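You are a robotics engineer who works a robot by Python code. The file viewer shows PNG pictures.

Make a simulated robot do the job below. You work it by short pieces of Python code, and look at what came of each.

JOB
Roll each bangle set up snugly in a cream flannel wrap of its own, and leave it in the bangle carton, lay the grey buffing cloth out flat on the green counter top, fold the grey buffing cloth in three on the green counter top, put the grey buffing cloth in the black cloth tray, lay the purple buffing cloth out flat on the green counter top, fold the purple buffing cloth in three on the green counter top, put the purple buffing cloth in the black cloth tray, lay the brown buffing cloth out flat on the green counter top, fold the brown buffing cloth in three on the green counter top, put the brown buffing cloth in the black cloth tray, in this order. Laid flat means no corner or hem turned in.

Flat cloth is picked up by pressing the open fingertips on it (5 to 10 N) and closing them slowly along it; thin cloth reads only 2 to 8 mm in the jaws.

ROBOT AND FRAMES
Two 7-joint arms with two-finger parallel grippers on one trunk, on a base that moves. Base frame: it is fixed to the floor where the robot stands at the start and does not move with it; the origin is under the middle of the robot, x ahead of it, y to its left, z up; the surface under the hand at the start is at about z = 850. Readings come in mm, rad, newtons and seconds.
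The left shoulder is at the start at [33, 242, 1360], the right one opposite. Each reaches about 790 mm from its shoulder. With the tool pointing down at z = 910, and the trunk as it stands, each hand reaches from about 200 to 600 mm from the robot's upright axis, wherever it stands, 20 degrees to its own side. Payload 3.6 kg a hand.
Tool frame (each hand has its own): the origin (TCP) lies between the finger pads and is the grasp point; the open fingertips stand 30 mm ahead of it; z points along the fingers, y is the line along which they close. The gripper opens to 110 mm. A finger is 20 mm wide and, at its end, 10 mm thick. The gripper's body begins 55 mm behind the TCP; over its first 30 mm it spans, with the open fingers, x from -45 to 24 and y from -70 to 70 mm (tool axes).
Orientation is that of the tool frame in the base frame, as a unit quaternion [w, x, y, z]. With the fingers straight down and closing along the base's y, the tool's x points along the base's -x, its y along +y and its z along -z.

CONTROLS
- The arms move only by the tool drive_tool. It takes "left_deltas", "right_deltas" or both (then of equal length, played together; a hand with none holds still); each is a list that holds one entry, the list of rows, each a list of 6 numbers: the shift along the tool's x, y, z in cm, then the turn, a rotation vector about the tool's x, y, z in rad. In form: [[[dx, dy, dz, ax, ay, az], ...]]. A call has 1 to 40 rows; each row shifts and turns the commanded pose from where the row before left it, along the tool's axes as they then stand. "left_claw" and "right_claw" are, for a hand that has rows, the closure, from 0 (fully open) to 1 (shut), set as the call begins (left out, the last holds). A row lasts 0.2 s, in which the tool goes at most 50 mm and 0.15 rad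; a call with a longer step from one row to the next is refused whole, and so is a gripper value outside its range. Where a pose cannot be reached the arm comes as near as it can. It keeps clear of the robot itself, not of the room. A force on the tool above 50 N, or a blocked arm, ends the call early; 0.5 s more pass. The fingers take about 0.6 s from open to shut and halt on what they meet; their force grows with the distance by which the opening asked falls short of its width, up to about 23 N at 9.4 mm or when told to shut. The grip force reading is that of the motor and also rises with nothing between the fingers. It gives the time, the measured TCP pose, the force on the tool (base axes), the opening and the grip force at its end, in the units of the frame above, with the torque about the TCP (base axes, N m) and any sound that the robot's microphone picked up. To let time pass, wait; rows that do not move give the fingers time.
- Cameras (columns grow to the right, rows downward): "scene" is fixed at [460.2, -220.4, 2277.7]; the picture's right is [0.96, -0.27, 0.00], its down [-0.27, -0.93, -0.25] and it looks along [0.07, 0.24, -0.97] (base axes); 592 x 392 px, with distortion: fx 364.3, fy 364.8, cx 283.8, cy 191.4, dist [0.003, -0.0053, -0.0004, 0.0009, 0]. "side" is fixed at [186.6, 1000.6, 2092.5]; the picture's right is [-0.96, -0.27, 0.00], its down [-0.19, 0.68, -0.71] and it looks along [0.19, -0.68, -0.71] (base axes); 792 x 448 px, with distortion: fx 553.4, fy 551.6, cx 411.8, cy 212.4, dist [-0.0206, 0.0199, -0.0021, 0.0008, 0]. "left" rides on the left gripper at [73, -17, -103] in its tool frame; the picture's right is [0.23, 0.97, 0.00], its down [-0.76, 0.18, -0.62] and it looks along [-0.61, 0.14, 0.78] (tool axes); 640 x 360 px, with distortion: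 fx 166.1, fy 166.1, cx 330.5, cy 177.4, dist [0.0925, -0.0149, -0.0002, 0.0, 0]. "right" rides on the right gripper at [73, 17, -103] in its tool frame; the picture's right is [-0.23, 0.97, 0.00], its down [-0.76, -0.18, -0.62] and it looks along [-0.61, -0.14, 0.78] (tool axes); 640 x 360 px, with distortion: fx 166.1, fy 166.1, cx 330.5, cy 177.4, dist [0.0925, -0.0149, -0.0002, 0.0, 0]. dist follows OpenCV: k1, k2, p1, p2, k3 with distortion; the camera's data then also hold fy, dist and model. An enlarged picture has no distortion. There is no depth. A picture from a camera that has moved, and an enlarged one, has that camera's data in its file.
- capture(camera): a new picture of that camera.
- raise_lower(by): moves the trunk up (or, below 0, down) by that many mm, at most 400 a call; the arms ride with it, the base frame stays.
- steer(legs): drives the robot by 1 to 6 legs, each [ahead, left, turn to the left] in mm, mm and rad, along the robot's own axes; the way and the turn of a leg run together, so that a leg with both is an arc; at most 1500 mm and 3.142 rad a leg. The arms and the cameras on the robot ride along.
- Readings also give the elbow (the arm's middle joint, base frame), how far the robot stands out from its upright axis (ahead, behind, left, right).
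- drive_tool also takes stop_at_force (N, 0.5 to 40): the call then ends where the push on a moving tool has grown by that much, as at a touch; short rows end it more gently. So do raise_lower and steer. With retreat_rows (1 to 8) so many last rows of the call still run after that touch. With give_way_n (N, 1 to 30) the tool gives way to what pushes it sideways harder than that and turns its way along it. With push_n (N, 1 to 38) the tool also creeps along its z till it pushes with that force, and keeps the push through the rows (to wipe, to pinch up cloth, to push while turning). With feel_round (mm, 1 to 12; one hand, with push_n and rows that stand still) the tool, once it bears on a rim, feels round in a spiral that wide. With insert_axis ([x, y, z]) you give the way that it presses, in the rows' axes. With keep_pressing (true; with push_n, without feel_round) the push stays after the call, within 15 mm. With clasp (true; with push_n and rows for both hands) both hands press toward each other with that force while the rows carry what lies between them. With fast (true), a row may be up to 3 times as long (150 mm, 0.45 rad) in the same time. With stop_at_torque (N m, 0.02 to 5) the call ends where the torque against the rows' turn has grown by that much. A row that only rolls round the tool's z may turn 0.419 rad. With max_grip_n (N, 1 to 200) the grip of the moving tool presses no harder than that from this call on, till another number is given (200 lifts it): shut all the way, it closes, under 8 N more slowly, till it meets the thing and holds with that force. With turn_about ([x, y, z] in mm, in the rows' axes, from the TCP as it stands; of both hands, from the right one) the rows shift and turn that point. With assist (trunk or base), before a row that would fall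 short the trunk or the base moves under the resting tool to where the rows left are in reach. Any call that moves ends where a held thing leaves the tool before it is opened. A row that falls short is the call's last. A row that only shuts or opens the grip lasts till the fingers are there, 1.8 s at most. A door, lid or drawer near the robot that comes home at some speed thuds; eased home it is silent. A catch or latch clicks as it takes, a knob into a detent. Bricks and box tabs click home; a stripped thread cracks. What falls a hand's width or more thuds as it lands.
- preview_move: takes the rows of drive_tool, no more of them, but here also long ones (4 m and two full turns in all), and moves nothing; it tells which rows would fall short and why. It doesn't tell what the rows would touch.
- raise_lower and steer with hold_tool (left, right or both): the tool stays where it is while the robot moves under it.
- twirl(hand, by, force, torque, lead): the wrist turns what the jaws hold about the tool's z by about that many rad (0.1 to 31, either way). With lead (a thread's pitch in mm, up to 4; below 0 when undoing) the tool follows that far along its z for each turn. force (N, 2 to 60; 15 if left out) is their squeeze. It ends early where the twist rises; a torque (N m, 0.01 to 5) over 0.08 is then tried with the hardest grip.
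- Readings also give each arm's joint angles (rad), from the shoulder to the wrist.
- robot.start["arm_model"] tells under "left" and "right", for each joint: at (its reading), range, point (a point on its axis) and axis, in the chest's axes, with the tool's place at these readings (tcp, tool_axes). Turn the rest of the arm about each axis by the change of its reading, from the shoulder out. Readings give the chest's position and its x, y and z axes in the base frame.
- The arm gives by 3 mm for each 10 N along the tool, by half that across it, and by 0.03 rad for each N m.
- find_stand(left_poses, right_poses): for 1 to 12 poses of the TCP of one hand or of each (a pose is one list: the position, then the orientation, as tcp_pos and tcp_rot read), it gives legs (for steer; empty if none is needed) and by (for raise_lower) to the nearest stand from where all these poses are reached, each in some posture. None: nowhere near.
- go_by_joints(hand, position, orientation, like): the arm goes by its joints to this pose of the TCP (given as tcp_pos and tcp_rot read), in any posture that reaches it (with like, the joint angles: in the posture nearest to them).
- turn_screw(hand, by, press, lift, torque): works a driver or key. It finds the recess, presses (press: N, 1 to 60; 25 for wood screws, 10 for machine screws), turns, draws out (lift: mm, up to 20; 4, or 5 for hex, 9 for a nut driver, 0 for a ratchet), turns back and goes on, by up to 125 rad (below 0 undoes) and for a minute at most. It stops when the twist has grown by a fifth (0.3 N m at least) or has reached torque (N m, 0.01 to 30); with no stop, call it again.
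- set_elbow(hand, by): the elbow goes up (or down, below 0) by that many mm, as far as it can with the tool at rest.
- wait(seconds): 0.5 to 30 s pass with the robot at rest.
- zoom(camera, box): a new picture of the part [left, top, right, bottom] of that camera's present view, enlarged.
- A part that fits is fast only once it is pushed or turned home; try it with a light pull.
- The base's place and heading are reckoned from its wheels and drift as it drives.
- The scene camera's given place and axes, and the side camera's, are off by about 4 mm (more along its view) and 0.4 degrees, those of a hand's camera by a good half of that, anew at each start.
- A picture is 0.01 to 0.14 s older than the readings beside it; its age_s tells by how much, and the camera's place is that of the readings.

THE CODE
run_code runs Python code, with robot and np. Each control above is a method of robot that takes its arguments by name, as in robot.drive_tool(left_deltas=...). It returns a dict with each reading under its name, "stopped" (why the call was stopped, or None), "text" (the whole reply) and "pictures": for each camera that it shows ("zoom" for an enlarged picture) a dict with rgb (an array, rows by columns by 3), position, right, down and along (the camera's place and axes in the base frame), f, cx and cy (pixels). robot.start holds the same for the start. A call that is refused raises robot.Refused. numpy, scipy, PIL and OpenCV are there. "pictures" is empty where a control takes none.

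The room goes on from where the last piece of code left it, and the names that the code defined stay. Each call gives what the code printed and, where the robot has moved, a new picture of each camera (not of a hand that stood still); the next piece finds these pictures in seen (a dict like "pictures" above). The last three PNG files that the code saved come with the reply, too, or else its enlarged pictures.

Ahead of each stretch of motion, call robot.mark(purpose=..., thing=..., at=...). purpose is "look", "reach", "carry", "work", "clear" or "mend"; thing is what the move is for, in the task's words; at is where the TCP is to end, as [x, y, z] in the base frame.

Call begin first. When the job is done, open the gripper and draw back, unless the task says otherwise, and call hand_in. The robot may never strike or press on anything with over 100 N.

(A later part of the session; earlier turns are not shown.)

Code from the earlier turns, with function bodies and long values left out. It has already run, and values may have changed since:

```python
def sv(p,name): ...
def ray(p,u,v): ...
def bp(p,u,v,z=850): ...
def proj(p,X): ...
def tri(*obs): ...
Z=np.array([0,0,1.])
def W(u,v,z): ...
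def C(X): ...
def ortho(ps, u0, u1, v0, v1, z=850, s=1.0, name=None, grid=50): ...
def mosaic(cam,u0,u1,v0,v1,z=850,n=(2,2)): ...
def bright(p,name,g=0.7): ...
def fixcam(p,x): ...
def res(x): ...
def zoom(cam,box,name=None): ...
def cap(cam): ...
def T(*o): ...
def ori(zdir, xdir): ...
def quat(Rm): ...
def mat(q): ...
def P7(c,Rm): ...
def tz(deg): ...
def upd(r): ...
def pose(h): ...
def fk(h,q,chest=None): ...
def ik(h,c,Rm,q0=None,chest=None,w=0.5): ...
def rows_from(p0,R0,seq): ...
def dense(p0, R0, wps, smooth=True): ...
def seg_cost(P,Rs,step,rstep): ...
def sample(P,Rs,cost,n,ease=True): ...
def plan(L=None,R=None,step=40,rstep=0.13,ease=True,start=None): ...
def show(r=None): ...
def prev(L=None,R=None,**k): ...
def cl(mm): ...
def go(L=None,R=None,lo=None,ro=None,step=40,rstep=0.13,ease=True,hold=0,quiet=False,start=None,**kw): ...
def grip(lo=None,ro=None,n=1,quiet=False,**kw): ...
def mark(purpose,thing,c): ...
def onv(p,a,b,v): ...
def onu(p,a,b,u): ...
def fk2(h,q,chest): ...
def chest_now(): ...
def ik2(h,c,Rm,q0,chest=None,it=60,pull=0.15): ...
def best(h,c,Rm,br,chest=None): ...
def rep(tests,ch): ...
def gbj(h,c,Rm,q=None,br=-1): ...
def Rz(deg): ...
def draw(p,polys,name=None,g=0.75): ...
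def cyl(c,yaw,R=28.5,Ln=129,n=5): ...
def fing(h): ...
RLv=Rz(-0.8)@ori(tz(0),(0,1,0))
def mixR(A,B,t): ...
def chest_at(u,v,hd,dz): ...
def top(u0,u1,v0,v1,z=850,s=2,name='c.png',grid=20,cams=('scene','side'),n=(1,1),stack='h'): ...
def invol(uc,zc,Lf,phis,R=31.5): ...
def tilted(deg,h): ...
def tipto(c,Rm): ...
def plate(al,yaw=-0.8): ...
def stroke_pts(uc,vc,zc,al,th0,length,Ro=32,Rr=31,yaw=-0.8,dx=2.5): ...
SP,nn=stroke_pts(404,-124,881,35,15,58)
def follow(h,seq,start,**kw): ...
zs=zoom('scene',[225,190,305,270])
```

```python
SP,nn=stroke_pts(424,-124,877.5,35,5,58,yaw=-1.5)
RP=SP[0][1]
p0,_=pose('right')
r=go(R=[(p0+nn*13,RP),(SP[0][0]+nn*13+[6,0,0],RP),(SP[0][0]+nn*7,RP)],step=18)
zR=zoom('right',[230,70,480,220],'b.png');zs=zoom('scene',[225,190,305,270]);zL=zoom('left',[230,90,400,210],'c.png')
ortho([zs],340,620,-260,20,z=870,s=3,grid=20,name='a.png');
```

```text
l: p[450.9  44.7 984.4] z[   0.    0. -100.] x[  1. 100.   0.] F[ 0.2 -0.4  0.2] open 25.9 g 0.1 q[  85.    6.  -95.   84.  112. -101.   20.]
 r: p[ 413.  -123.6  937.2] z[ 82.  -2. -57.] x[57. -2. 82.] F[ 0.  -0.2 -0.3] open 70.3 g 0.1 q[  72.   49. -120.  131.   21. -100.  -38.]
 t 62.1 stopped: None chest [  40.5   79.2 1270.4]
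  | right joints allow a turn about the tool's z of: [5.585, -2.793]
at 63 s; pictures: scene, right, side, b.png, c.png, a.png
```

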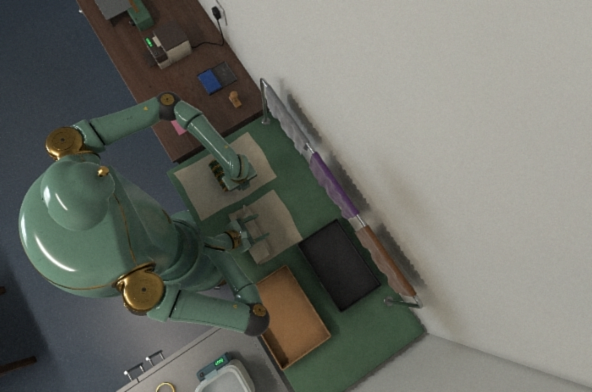

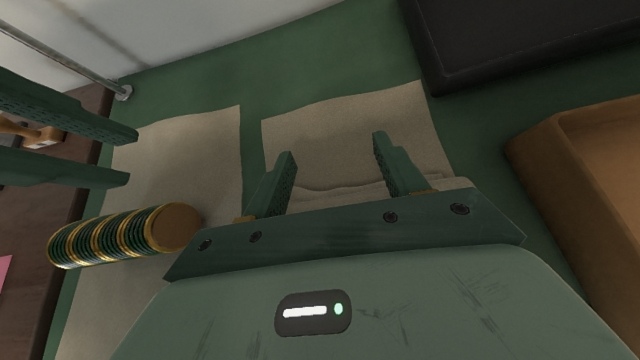

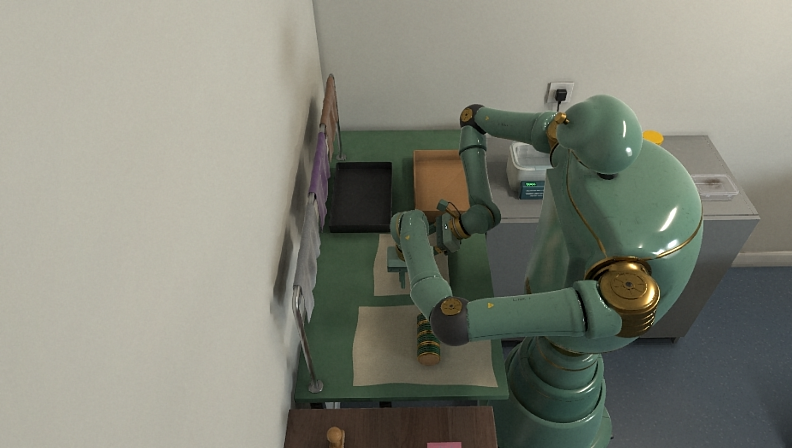

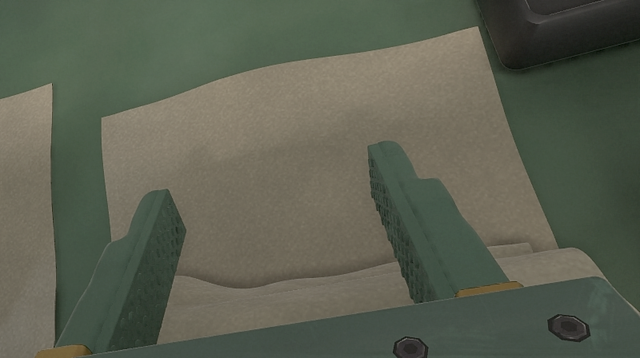

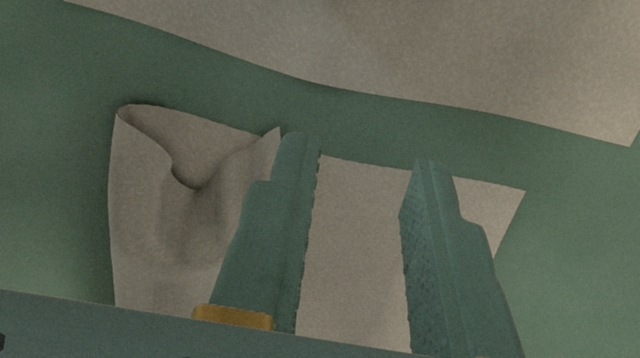

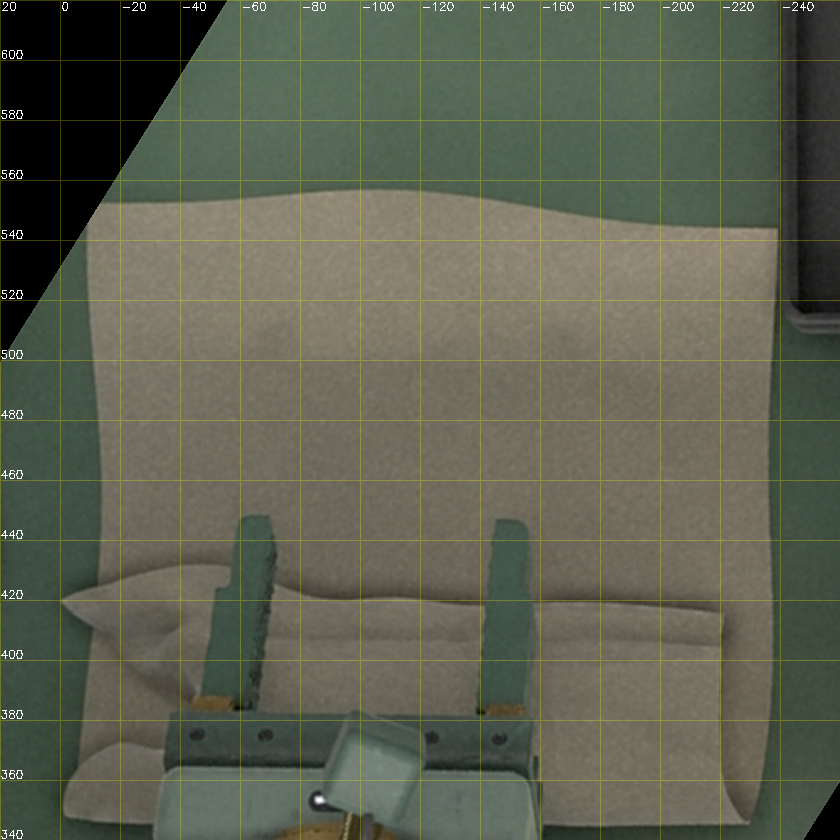

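```python
def stroke_pts(uc,vc,zc,al0,al,th0,plen,Ro=32,Rr=31,yaw=-0.8,dx=2.5):
    ya=np.radians(yaw);e=np.array([np.cos(ya),np.sin(ya),0]);o=[];c0=np.array([uc,vc,zc],float)
    piv=Rr*np.radians(al-th0);length=piv+plen
    for x in np.linspace(0,length,int(round(length/dx))+1):
        c=c0+e*x;a_=al0+(al-al0)*min(1,x/piv);a=np.radians(a_);Rm=plate(a_,yaw)
        n=e*np.sin(a)+Z*np.cos(a);f=e*np.cos(a)-Z*np.sin(a)
        if x<piv:
            th=np.radians(th0)+x/Rr;o.append((c+Ro*(e*np.sin(th)+Z*np.cos(th))+10*n-28.5*f,Rm))
        else: o.append((c+(Ro+10)*n-(28.5-(x-piv))*f,Rm))
    return o
AX=[-0.75,0,0.66]
SP=stroke_pts(373.5,-124,877,52,33,-20,44,yaw=-1.5,dx=2.8)
print(len(SP),SP[0][0],SP[-1][0])
R=[(SP[0][0]+[15,0,16],mixR(RP,SP[0][1],.7)),(SP[0][0]+[0,0,9],SP[0][1]),(SP[0][0]+[0,0,2],SP[0][1])]
p=prev(R=R+SP[::3])
if 'every row' in p['text']:
    mark('mend','red bangle set in its wrap',SP[-1][0])
    r=go(R=R,step=14,quiet=True)
    r=grip(ro=70,n=7,push_n=3,insert_axis=AX)
    print('offset',pose('right')[0]-SP[0][0])
zs=zoom('scene',[215,190,305,280]);ortho([zs],300,600,-260,20,z=870,s=3,grid=20,name='a.png');zR=zoom('right',[230,70,480,220],'b.png')
```

```text
27 [ 352.9 -123.5  935.7] [ 482.  -126.8  903.8]
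n [8] every row is in reach
 l: p[450.6  44.7 984.5] z[   0.    0. -100.] x[  1. 100.   0.] F[ 0.4 -0.2  0.3] open 25.9 g 0.1 q[  85.    6.  -95.   84.  112. -101.   20.]
 r: p[ 350.5 -123.2  931.4] z[ 62.  -2. -79.] x[79. -2. 62.] F[-0.9 -0.2  1.9] open 70.3 g 0.1 q[  74.   51. -119.  140.   39. -101.  -41.]
 t 66.4 stopped: None chest [  40.1   79.2 1270.6]
  | right joints allow a turn about the tool's z of: [5.411, -2.618]
offset [-2.4  0.3 -4.3]
at 67 s; pictures: scene, right, side, a.png, b.png
```

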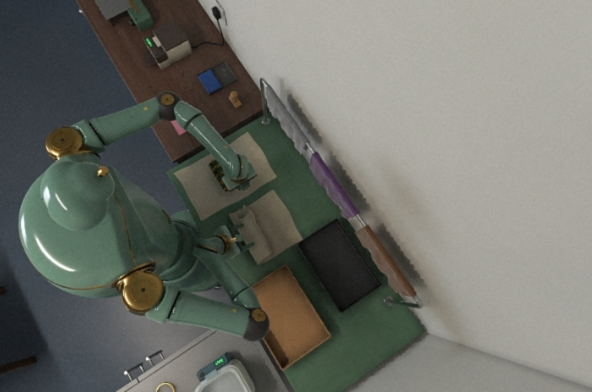

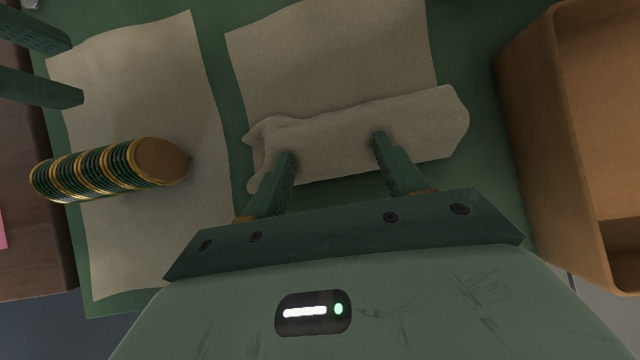

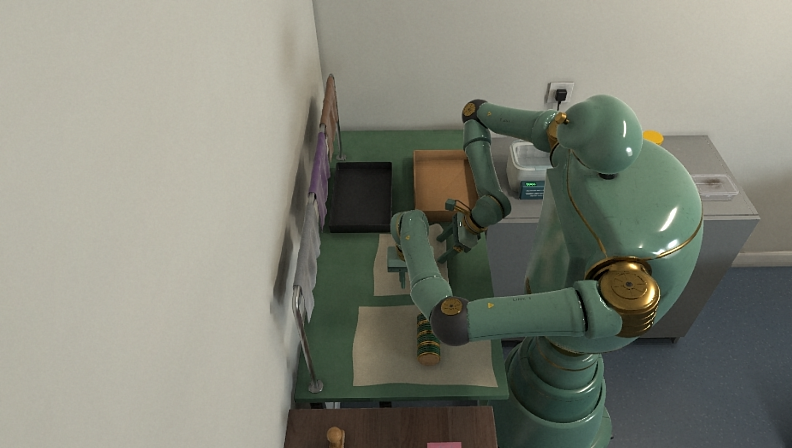

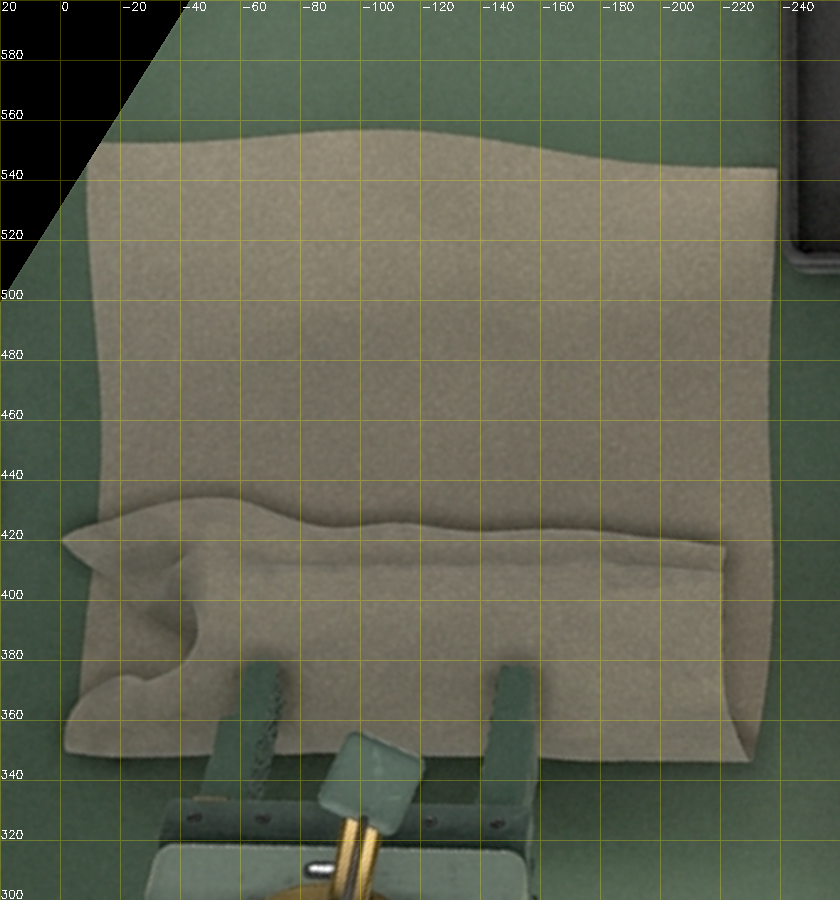

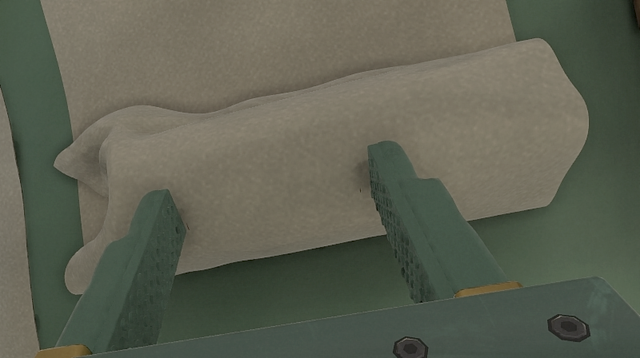

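```python
r=follow('right',SP[1:],SP[0],push_n=3,insert_axis=AX)
print('offset',pose('right')[0]-SP[-1][0])
zs=zoom('scene',[215,190,305,280]);ortho([zs],300,600,-260,20,z=870,s=3,grid=20,name='a.png');zR=zoom('right',[230,70,480,220],'b.png');zL=zoom('left',[230,90,400,210],'c.png')
```

```text
l: p[450.9  44.7 984.4] z[   0.    0. -100.] x[  1. 100.   0.] F[ 0.5 -0.4  0.3] open 25.9 g 0.0 q[  85.    6.  -95.   84.  112. -101.   20.]
 r: p[ 480.2 -126.7  888.1] z[ 84.  -2. -55.] x[54. -2. 84.] F[-0.3 -0.1 -0.1] open 70.3 g 0.1 q[  72.   42. -120.  112.   14.  -84.  -39.]
 t 72.1 stopped: None chest [  40.4   79.2 1270.6]
  | right joints allow a turn about the tool's z of: [5.76, -2.618]
offset [ -1.8   0.2 -15.7]
at 72 s; pictures: scene, right, side, a.png, b.png, c.png
```

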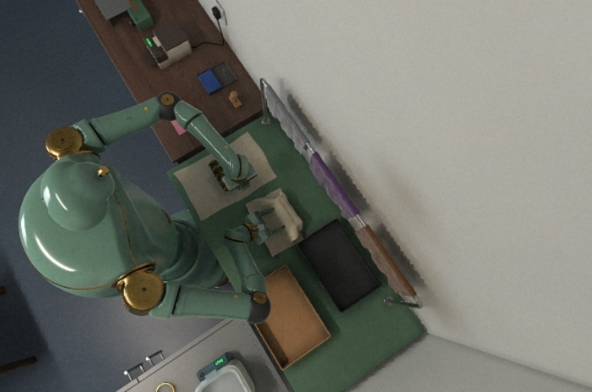

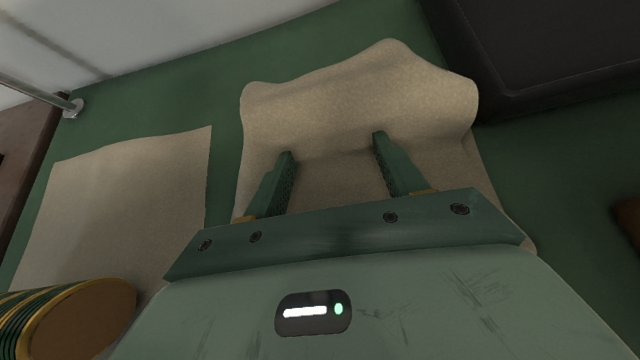

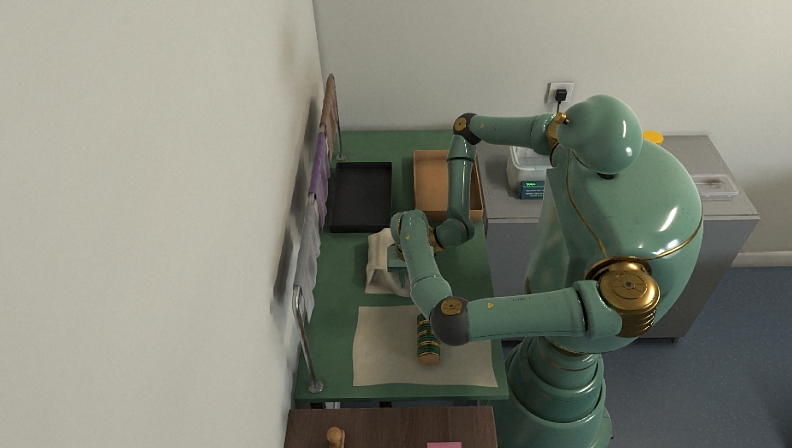

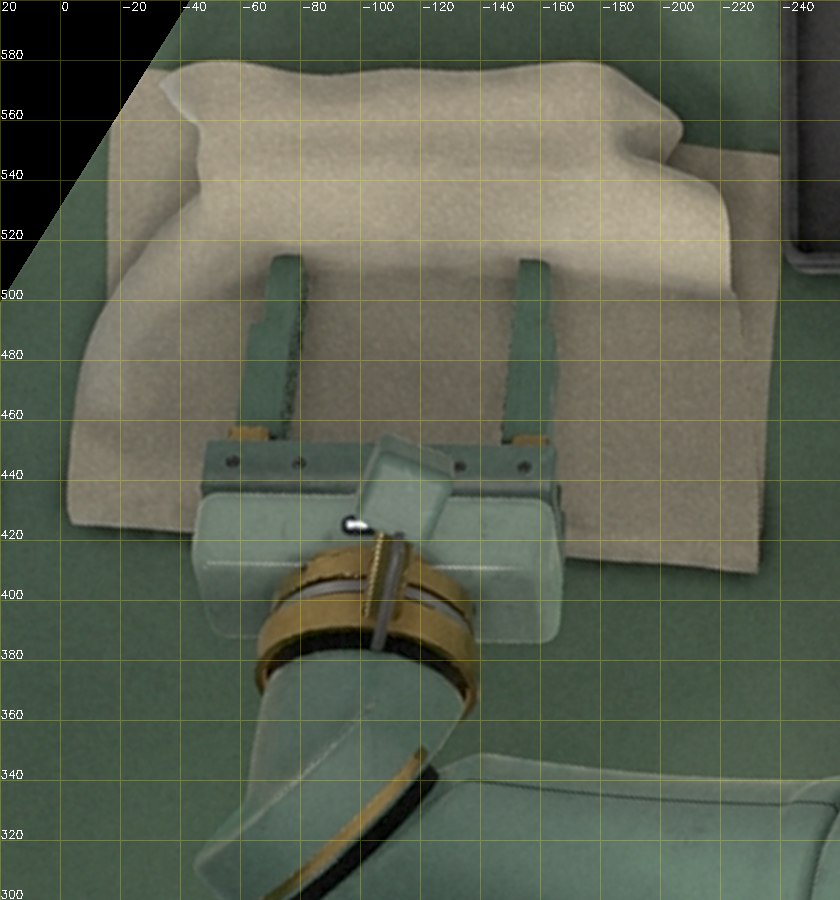

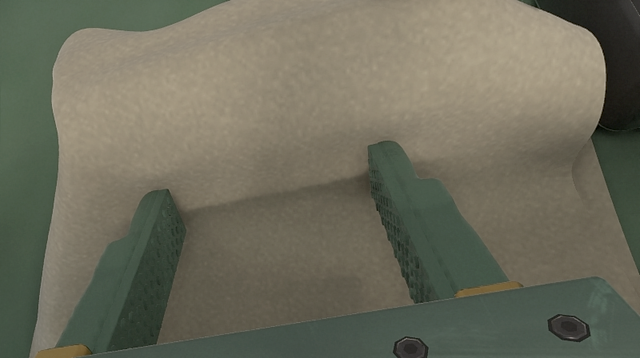

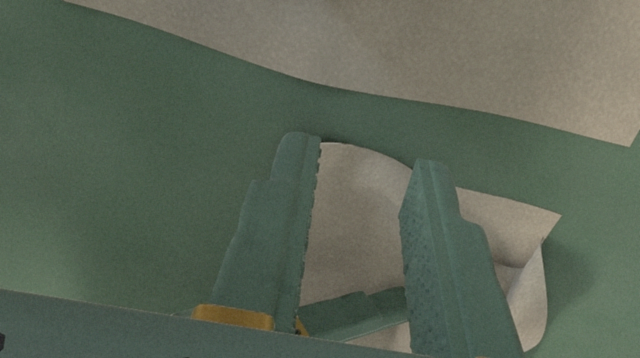

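```python
p0,R0=pose('right')
RRg=ori(tz(5),(0,-1,0))
R=[(p0+[-14,0,30],R0),((480,-124,965),mixR(R0,RRg,.35)),((535,-122,975),RRg)]
p=prev(R=R)
if 'every row' in p['text']:
    mark('mend','red bangle set in its wrap',(545,-122,895))
    r=go(R=R,ro=92)
zR=zoom('right',[230,40,430,220],'b.png');zL=zoom('left',[300,90,450,200],'c.png');zs=zoom('side',[345,215,445,305],'a.png')
```

```text
n [16] every row is in reach
 l: p[450.9  44.7 984.4] z[   0.    0. -100.] x[  1. 100.   0.] F[ 0.3 -0.1  0.5] open 25.9 g 0.0 q[  85.    5.  -95.   83.  112. -101.   20.]
 r: p[ 535.4 -122.2  975.2] z[   9.   -0. -100.] x[  -0. -100.    0.] F[-0.3  0.1  0. ] open 92.3 g 0.0 q[ 79.  36. -86.  87. 103. -98.  -9.]
 t 76.1 stopped: None chest [  40.2   79.3 1271.3]
  | right joints allow a turn about the tool's z of: [3.142, -2.793]
at 76 s; pictures: scene, right, side, b.png, c.png, a.png
```

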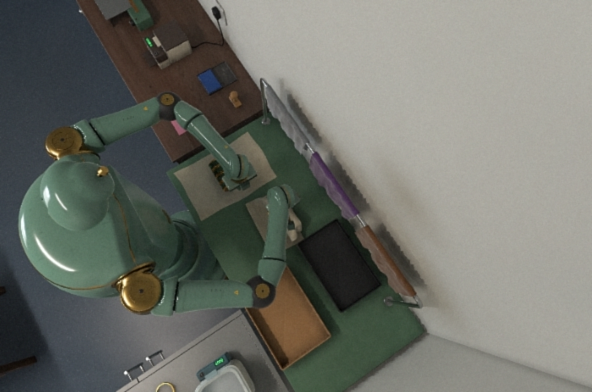

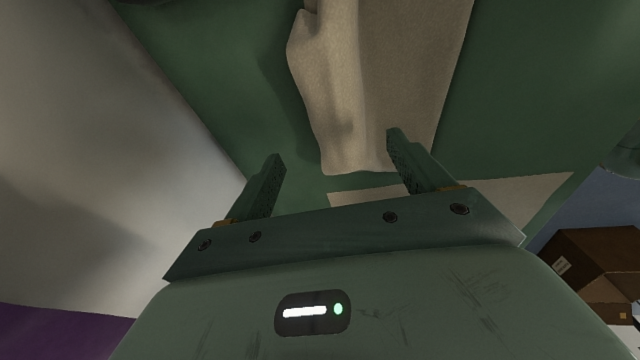

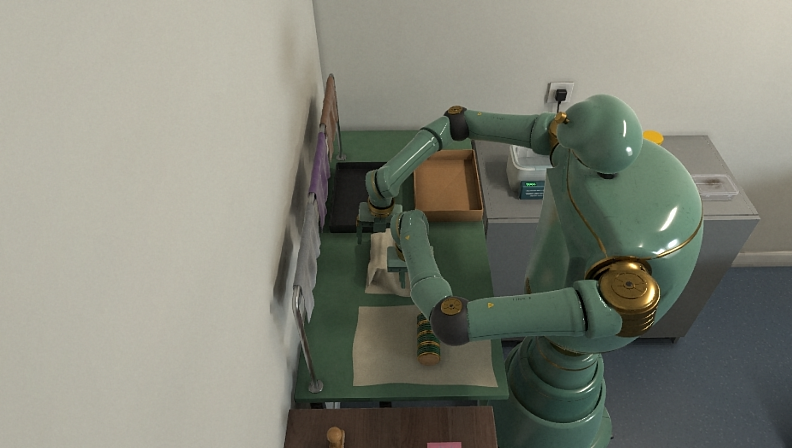

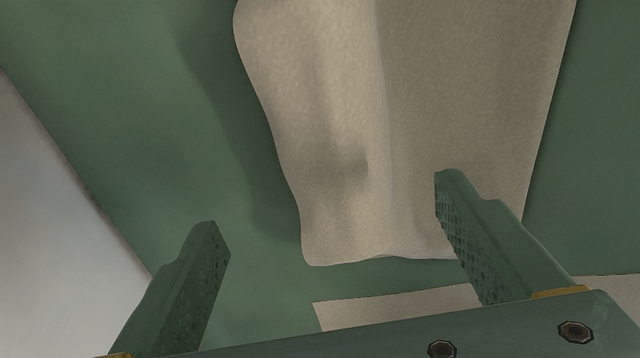

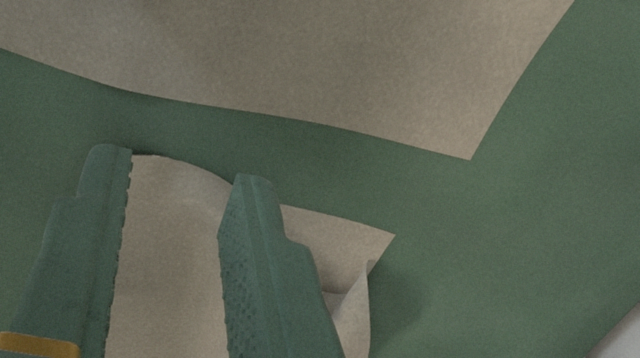

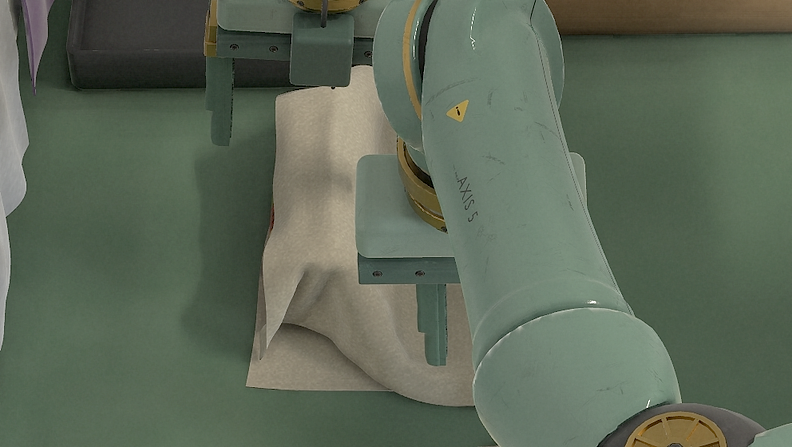

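```python
pr_=cap('right');print(C(pr_['position']))
zR=zoom('right',[250,0,450,190])
ortho([pr_,zR],390,620,-270,20,z=890,s=3,grid=20,name='a.png')
draw(zR,cyl(np.array([541,-122,878.]),0,R=31.5,n=3),'b.png')
print(C(bp(zs,272,215,880)))
```

```text
[ 509.3 -195.2 1075.8]
[ 568.  -112.9  880. ]
at 76 s; pictures: a.png, b.png
```

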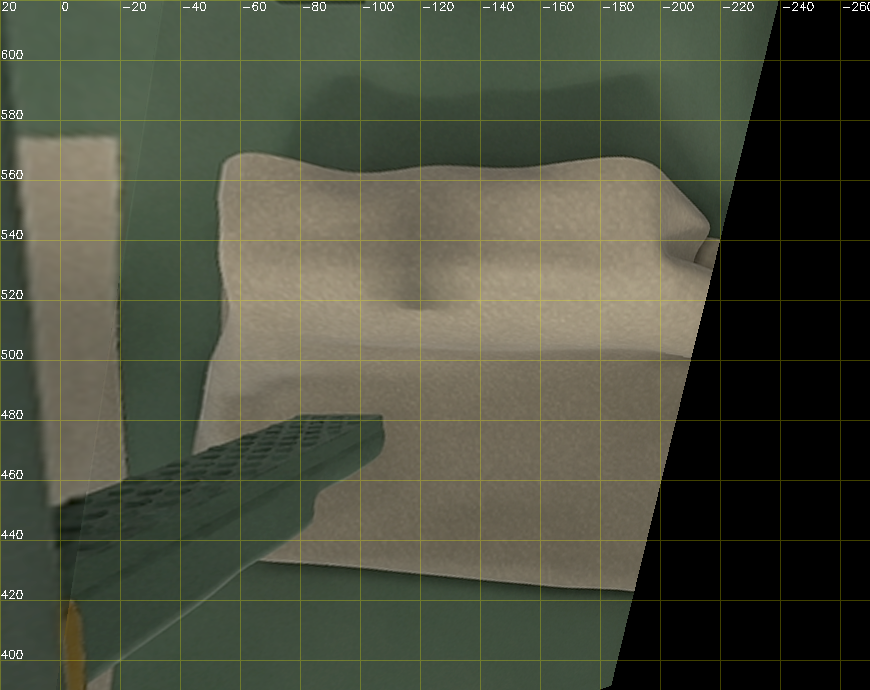

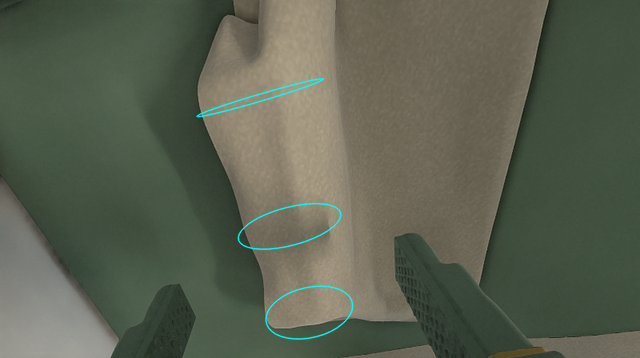

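```python
Rg=Rz(-1)@ori(tz(17),(0,-1,0));zg=C(Rg[:,2]);c=np.array([534,-129,878.])
r=go(R=[(c-zg*68,Rg)],ro=84,step=20,quiet=True)
r=go(R=[(c-zg*21,Rg)],step=8,stop_at_force=3)
r=grip(ro=0,n=2,max_grip_n=16)
zR=zoom('right',[230,20,430,220],'b.png');zs=zoom('side',[345,215,445,305],'a.png')
```

```text
l: p[450.8  44.7 984.5] z[   0.    0. -100.] x[  1. 100.   0.] F[ 0.2 -0.4  0.4] open 25.9 g 0.2 q[  85.    5.  -95.   83.  112. -101.   20.]
 r: p[ 528.  -128.7  897.8] z[ 29.  -1. -96.] x[  -2. -100.    0.] F[ 0.2 -0.1 -0.1] open 84.2 g 0.1 q[ 68.  39. -87.  93.  76. -81.  -6.]
 t 79.4 stopped: None chest [  40.1   79.2 1271.4]
  | right joints allow a turn about the tool's z of: [3.142, -2.967]
 l: p[451.   44.6 984.4] z[   0.    0. -100.] x[  1. 100.   0.] F[ 0.2 -0.3  0.3] open 25.9 g 0.1 q[  85.    5.  -95.   83.  112. -101.   20.]
 r: p[ 528.2 -128.6  897.6] z[ 29.  -1. -96.] x[  -1. -100.    0.] F[-0.1 -0.1  0. ] open 59.8 g 15.9 q[ 68.  39. -87.  92.  77. -81.  -7.]
 t 80.8 stopped: None chest [  40.3   79.3 1271.3]
  | right joints allow a turn about the tool's z of: [3.142, -2.967]
at 81 s; pictures: scene, right, side, b.png, a.png
```

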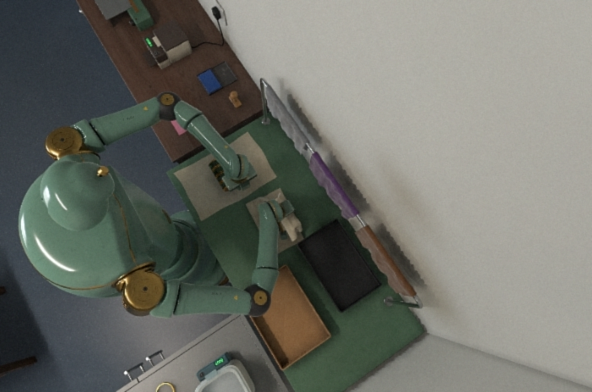

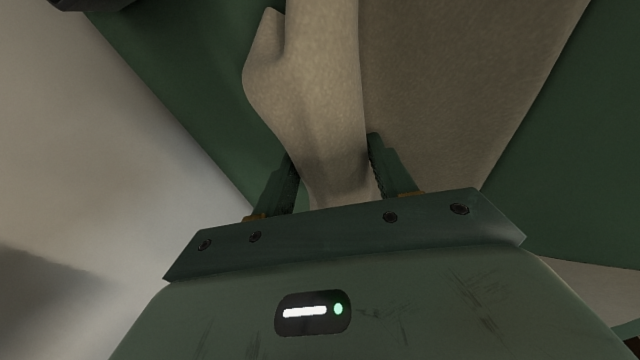

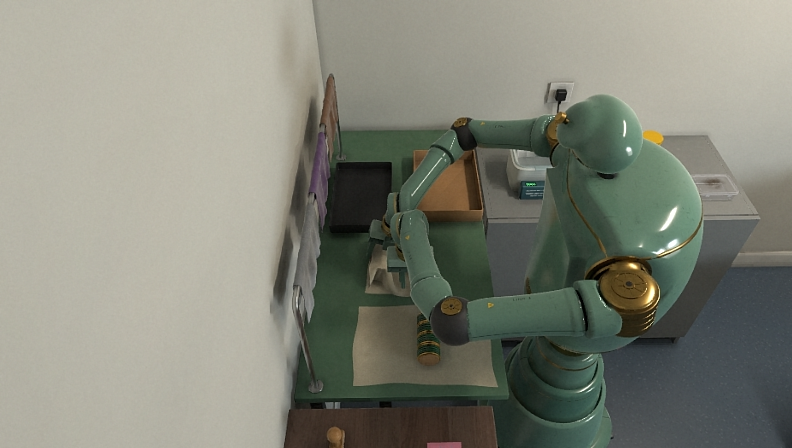

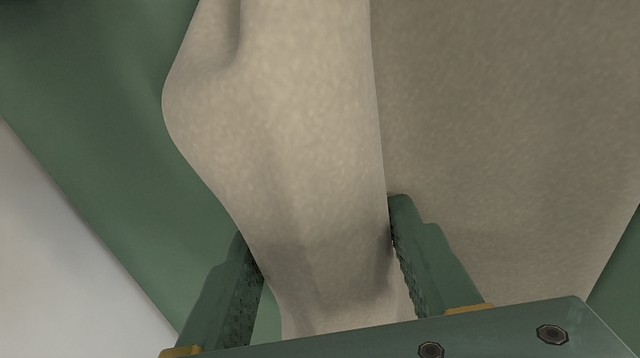

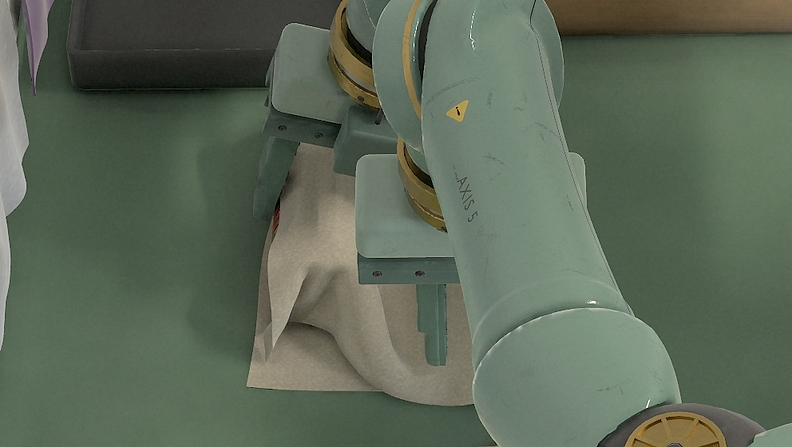

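```python
def cen(c,Rm,t=21): return (np.array(c,float)-t*C(Rm[:,2]),Rm)
Rg2=ori(tz(12),(0,-1,0))
R=[cen((534,-129,905),Rg),cen((540,-127,990),Rg),cen((556,-125,1078),Rg2)]
L=[((440,75,990),RLv),((430,100,1000),RLv),((425,105,1000),RLv)]
p=prev(L=L,R=R,step=22)
if 'every row' in p['text']:
    mark('mend','red bangle set in its wrap',(365,-122,900))
    r=go(L=L,R=R,step=22)
zR=zoom('right',[200,20,460,220],'b.png');zs=zoom('side',[320,190,460,305],'a.png');zL=zoom('left',[280,90,480,220],'c.png')
```

```text
n [11, 11] every row is in reach
 l: p[ 425.5  104.7 1000.2] z[   0.    0. -100.] x[  1. 100.   0.] F[ 0.2 -0.1  0.3] open 25.9 g 0.0 q[  87.   17.  -96.  100.  113. -101.   24.]
 r: p[ 550.4 -126.  1098.7] z[ 22.  -0. -98.] x[   0. -100.    0.] F[-0.1  0.  -1.8] open 59.8 g 15.0 q[  92.   40.  -84.   94.  112. -106.   -3.]
 t 83.5 stopped: None chest [  40.5   78.9 1270.1]
  | left joints allow a turn about the tool's z of: [3.84, -3.142]
  | right joints allow a turn about the tool's z of: [3.142, -3.142]
at 84 s; pictures: scene, right, left, side, b.png, a.png, c.png
```

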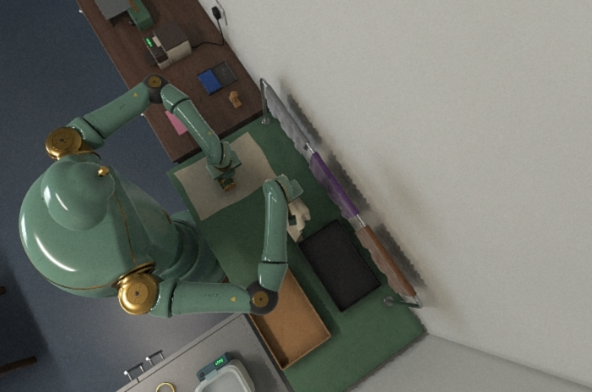

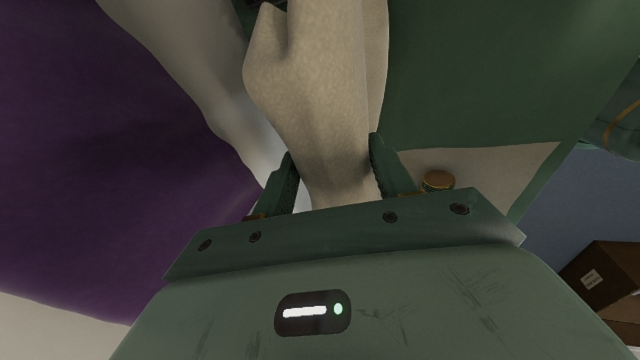

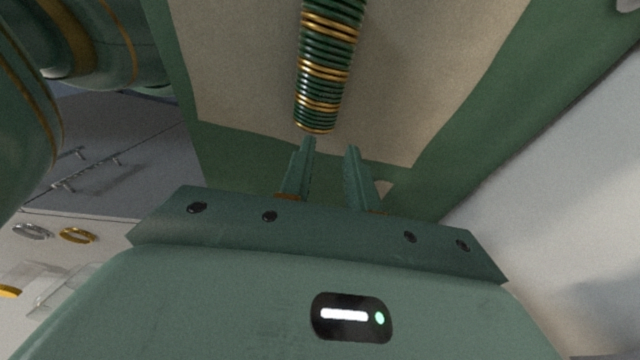

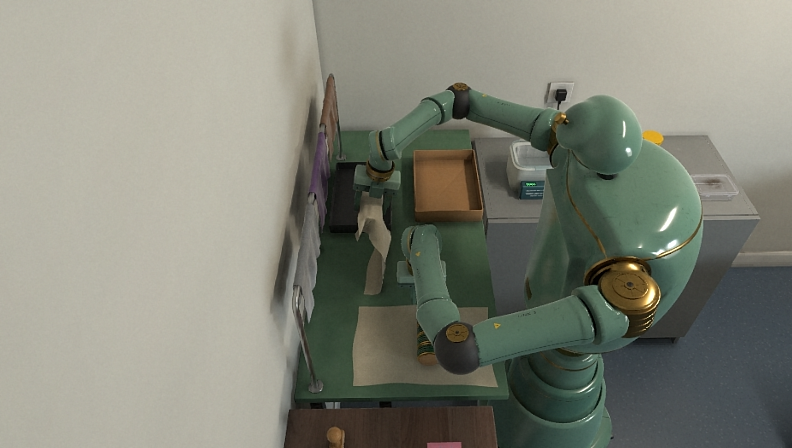

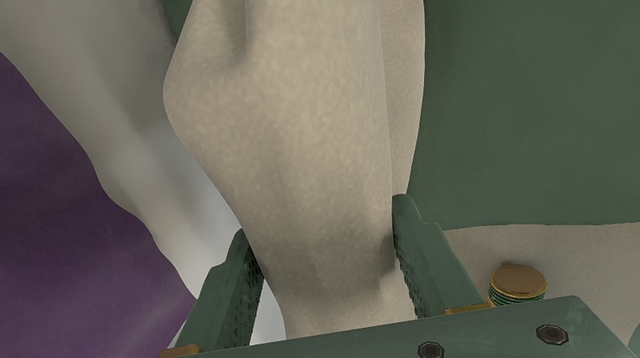

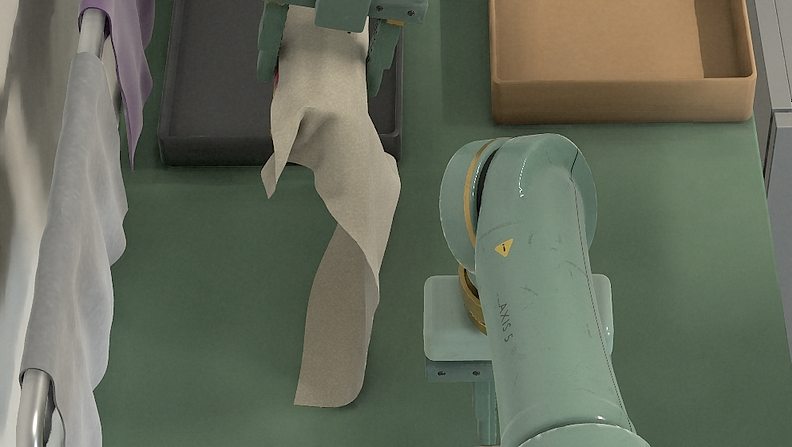

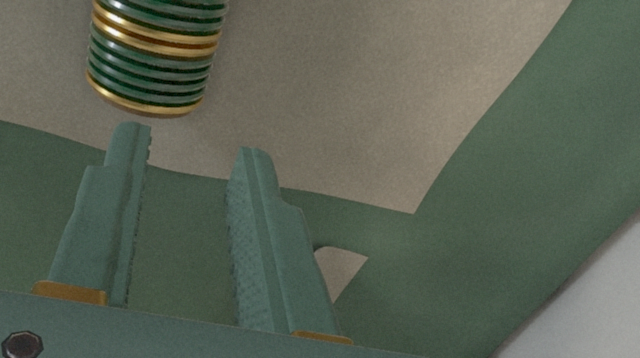

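```python
def Rt(t,h='right',yaw=-0.8): return Rz(yaw)@ori(tz(t),(0,1,0) if h=='left' else (0,-1,0))
R=[cen((505,-125,1028),Rt(6)),cen((440,-125,962),Rt(-6)),cen((392,-125,912),Rt(-17)),cen((376,-125,892),Rt(-21)),cen((373,-125,883),Rt(-22))]
p=prev(R=R,step=18)
if 'every row' in p['text']:
    r=go(R=R,step=18,quiet=True)
    r=grip(ro=0,n=6,push_n=1.5,insert_axis=[0,float(np.sin(np.radians(22)))*np.sign(C(Rt(-22)[:,1])[0])*1,float(np.cos(np.radians(22)))])
    print(pose('right')[0]+21*C(pose('right')[1][:,2]), C(Rt(-22)[:,1]))
zR=zoom('right',[200,20,460,220],'b.png');zs=zoom('side',[340,210,480,305],'a.png');zs2=zoom('scene',[215,190,305,280]);ortho([zs2],300,600,-260,20,z=870,s=3,grid=20,name='c.png');
```

```text
n [16] every row is in reach
 l: p[425.1 105.1 999.7] z[   0.    0. -100.] x[  1. 100.   0.] F[ 0.3 -0.2  0.4] open 25.9 g 0.1 q[  87.   18.  -96.  100.  113. -101.   24.]
 r: p[ 379.7 -124.5  900.2] z[-37.   1. -93.] x[  -2. -100.   -1.] F[-0.1  0.5 -1.5] open 59.7 g 15.1 q[  72.   41.  -95.   98.  121. -102.   -1.]
 t 89.8 stopped: None chest [  40.5   79.1 1270.1]
  | right joints allow a turn about the tool's z of: [3.491, -3.491]
[ 371.9 -124.2  880.7] [-0.9  0.   0.4]
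at 90 s; pictures: scene, right, side, b.png, a.png, c.png
```

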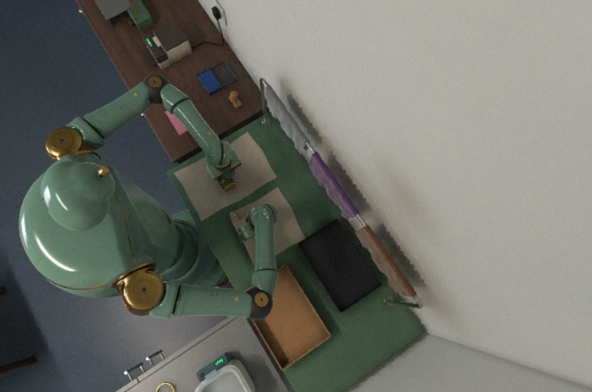

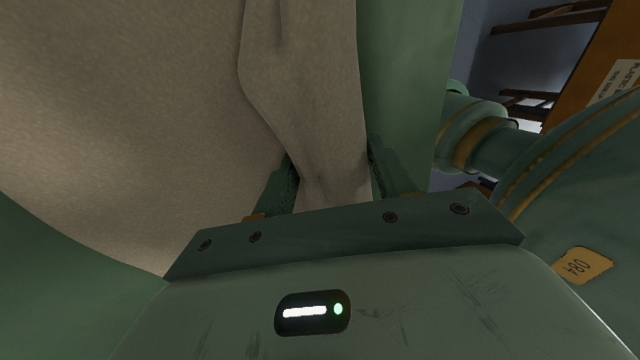

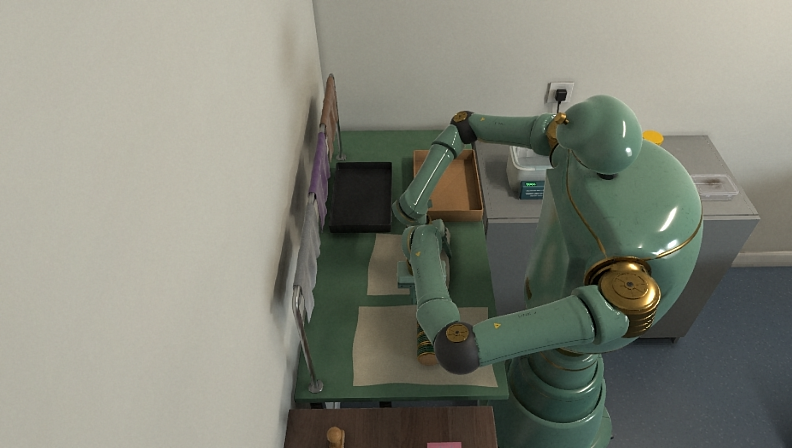

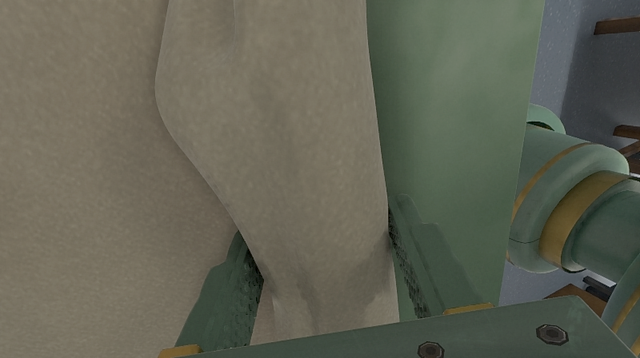

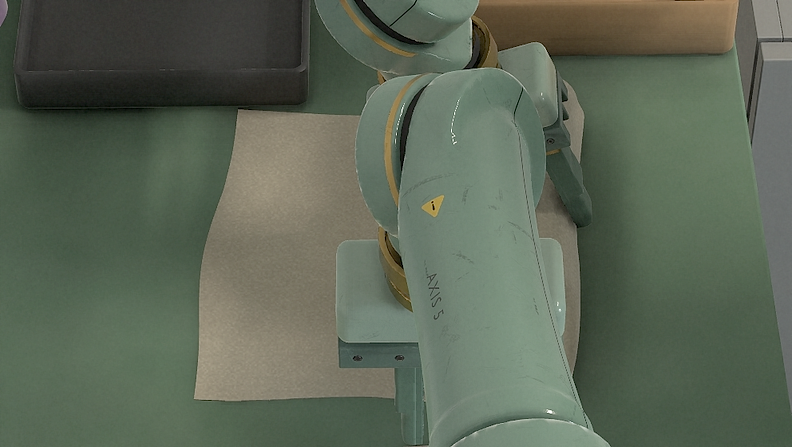

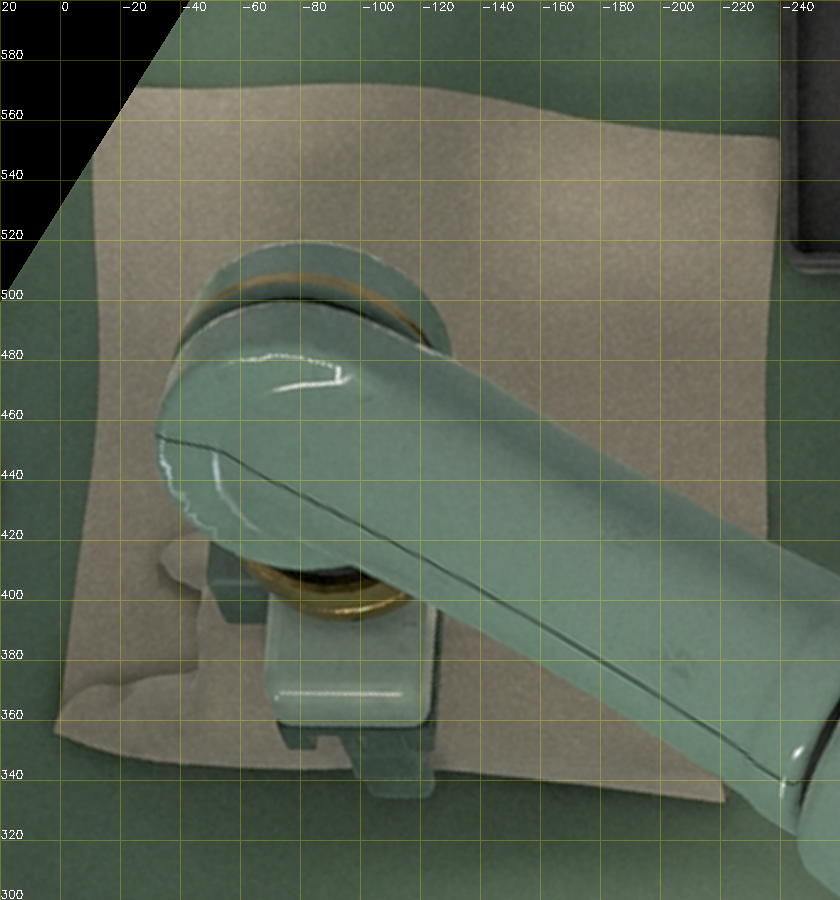

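```python
Rn=Rt(-22,yaw=-4)
r=go(R=[cen((371,-124,877),Rn)],step=1.5,rstep=0.03,hold=2,stop_at_force=3)
print(pose('right')[0]+21*C(pose('right')[1][:,2]))
```

```text
l: p[424.9 105.  999.4] z[   0.    0. -100.] x[  1. 100.   0.] F[ 0.2 -0.2  0.5] open 25.9 g 0.1 q[  87.   18.  -96.  100.  113. -101.   24.]
 r: p[ 380.  -123.9  898.9] z[-38.   2. -93.] x[  -6. -100.   -0.] F[-0.1  0.4 -0.9] open 59.7 g 15.2 q[  72.   42.  -95.   98.  121. -101.    0.]
 t 91.2 stopped: stopped in row 5 (right hand): the force on the tool changed by as much as was asked; the commanded pose now lies on the row's line, as far along as the tool got chest [  40.4   79.1 1270.1]
  | right joints allow a turn about the tool's z of: [3.491, -3.491]
  | stopped in row 5 (right hand): the force on the tool changed by as much as was asked; the commanded pose now lies on the row's line, as far along as the tool got
[ 372.  -123.4  879.5]
at 91 s; pictures: scene, side
```

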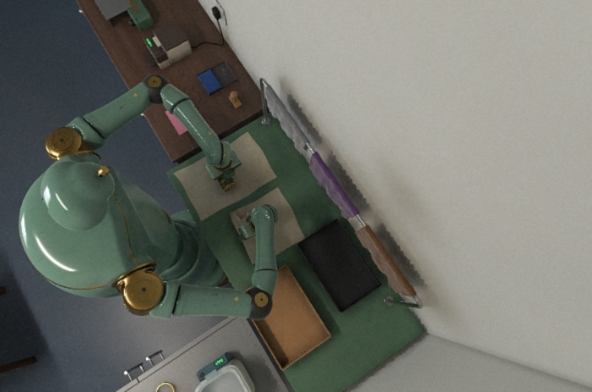

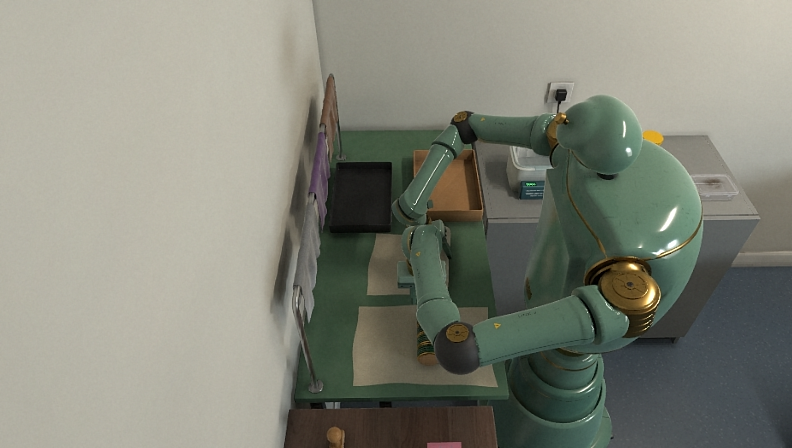

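```python
r=grip(ro=74,n=2,quiet=True)
p0,R0=pose('right');RP=plate(45,-4)
R=[(p0-C(R0[:,2])*48,R0),((390,-124,965),mixR(R0,RP,.45)),((372,-124,955),RP)]
p=prev(R=R)
if 'every row' in p['text']: r=go(R=R,step=25)
zR=zoom('right',[200,60,480,220],'b.png');zs2=zoom('scene',[215,190,305,280]);ortho([zs2],300,600,-260,20,z=880,s=3,grid=20,name='c.png');
```

```text
n [17] every row is in reach
 l: p[424.9 105.  999.5] z[   0.    0. -100.] x[  1. 100.   0.] F[ 0.1 -0.1  0.5] open 25.9 g 0.0 q[  87.   18.  -96.  100.  113. -101.   24.]
 r: p[ 371.6 -123.5  955.4] z[ 71.  -5. -71.] x[70. -5. 71.] F[ 0.2 -0.1 -0.3] open 73.7 g 0.1 q[  73.   51. -115.  141.   37. -107.  -39.]
 t 96.8 stopped: None chest [  40.3   79.1 1270.1]
  | right joints allow a turn about the tool's z of: [5.411, -2.793]
at 97 s; pictures: scene, right, side, b.png, c.png
```

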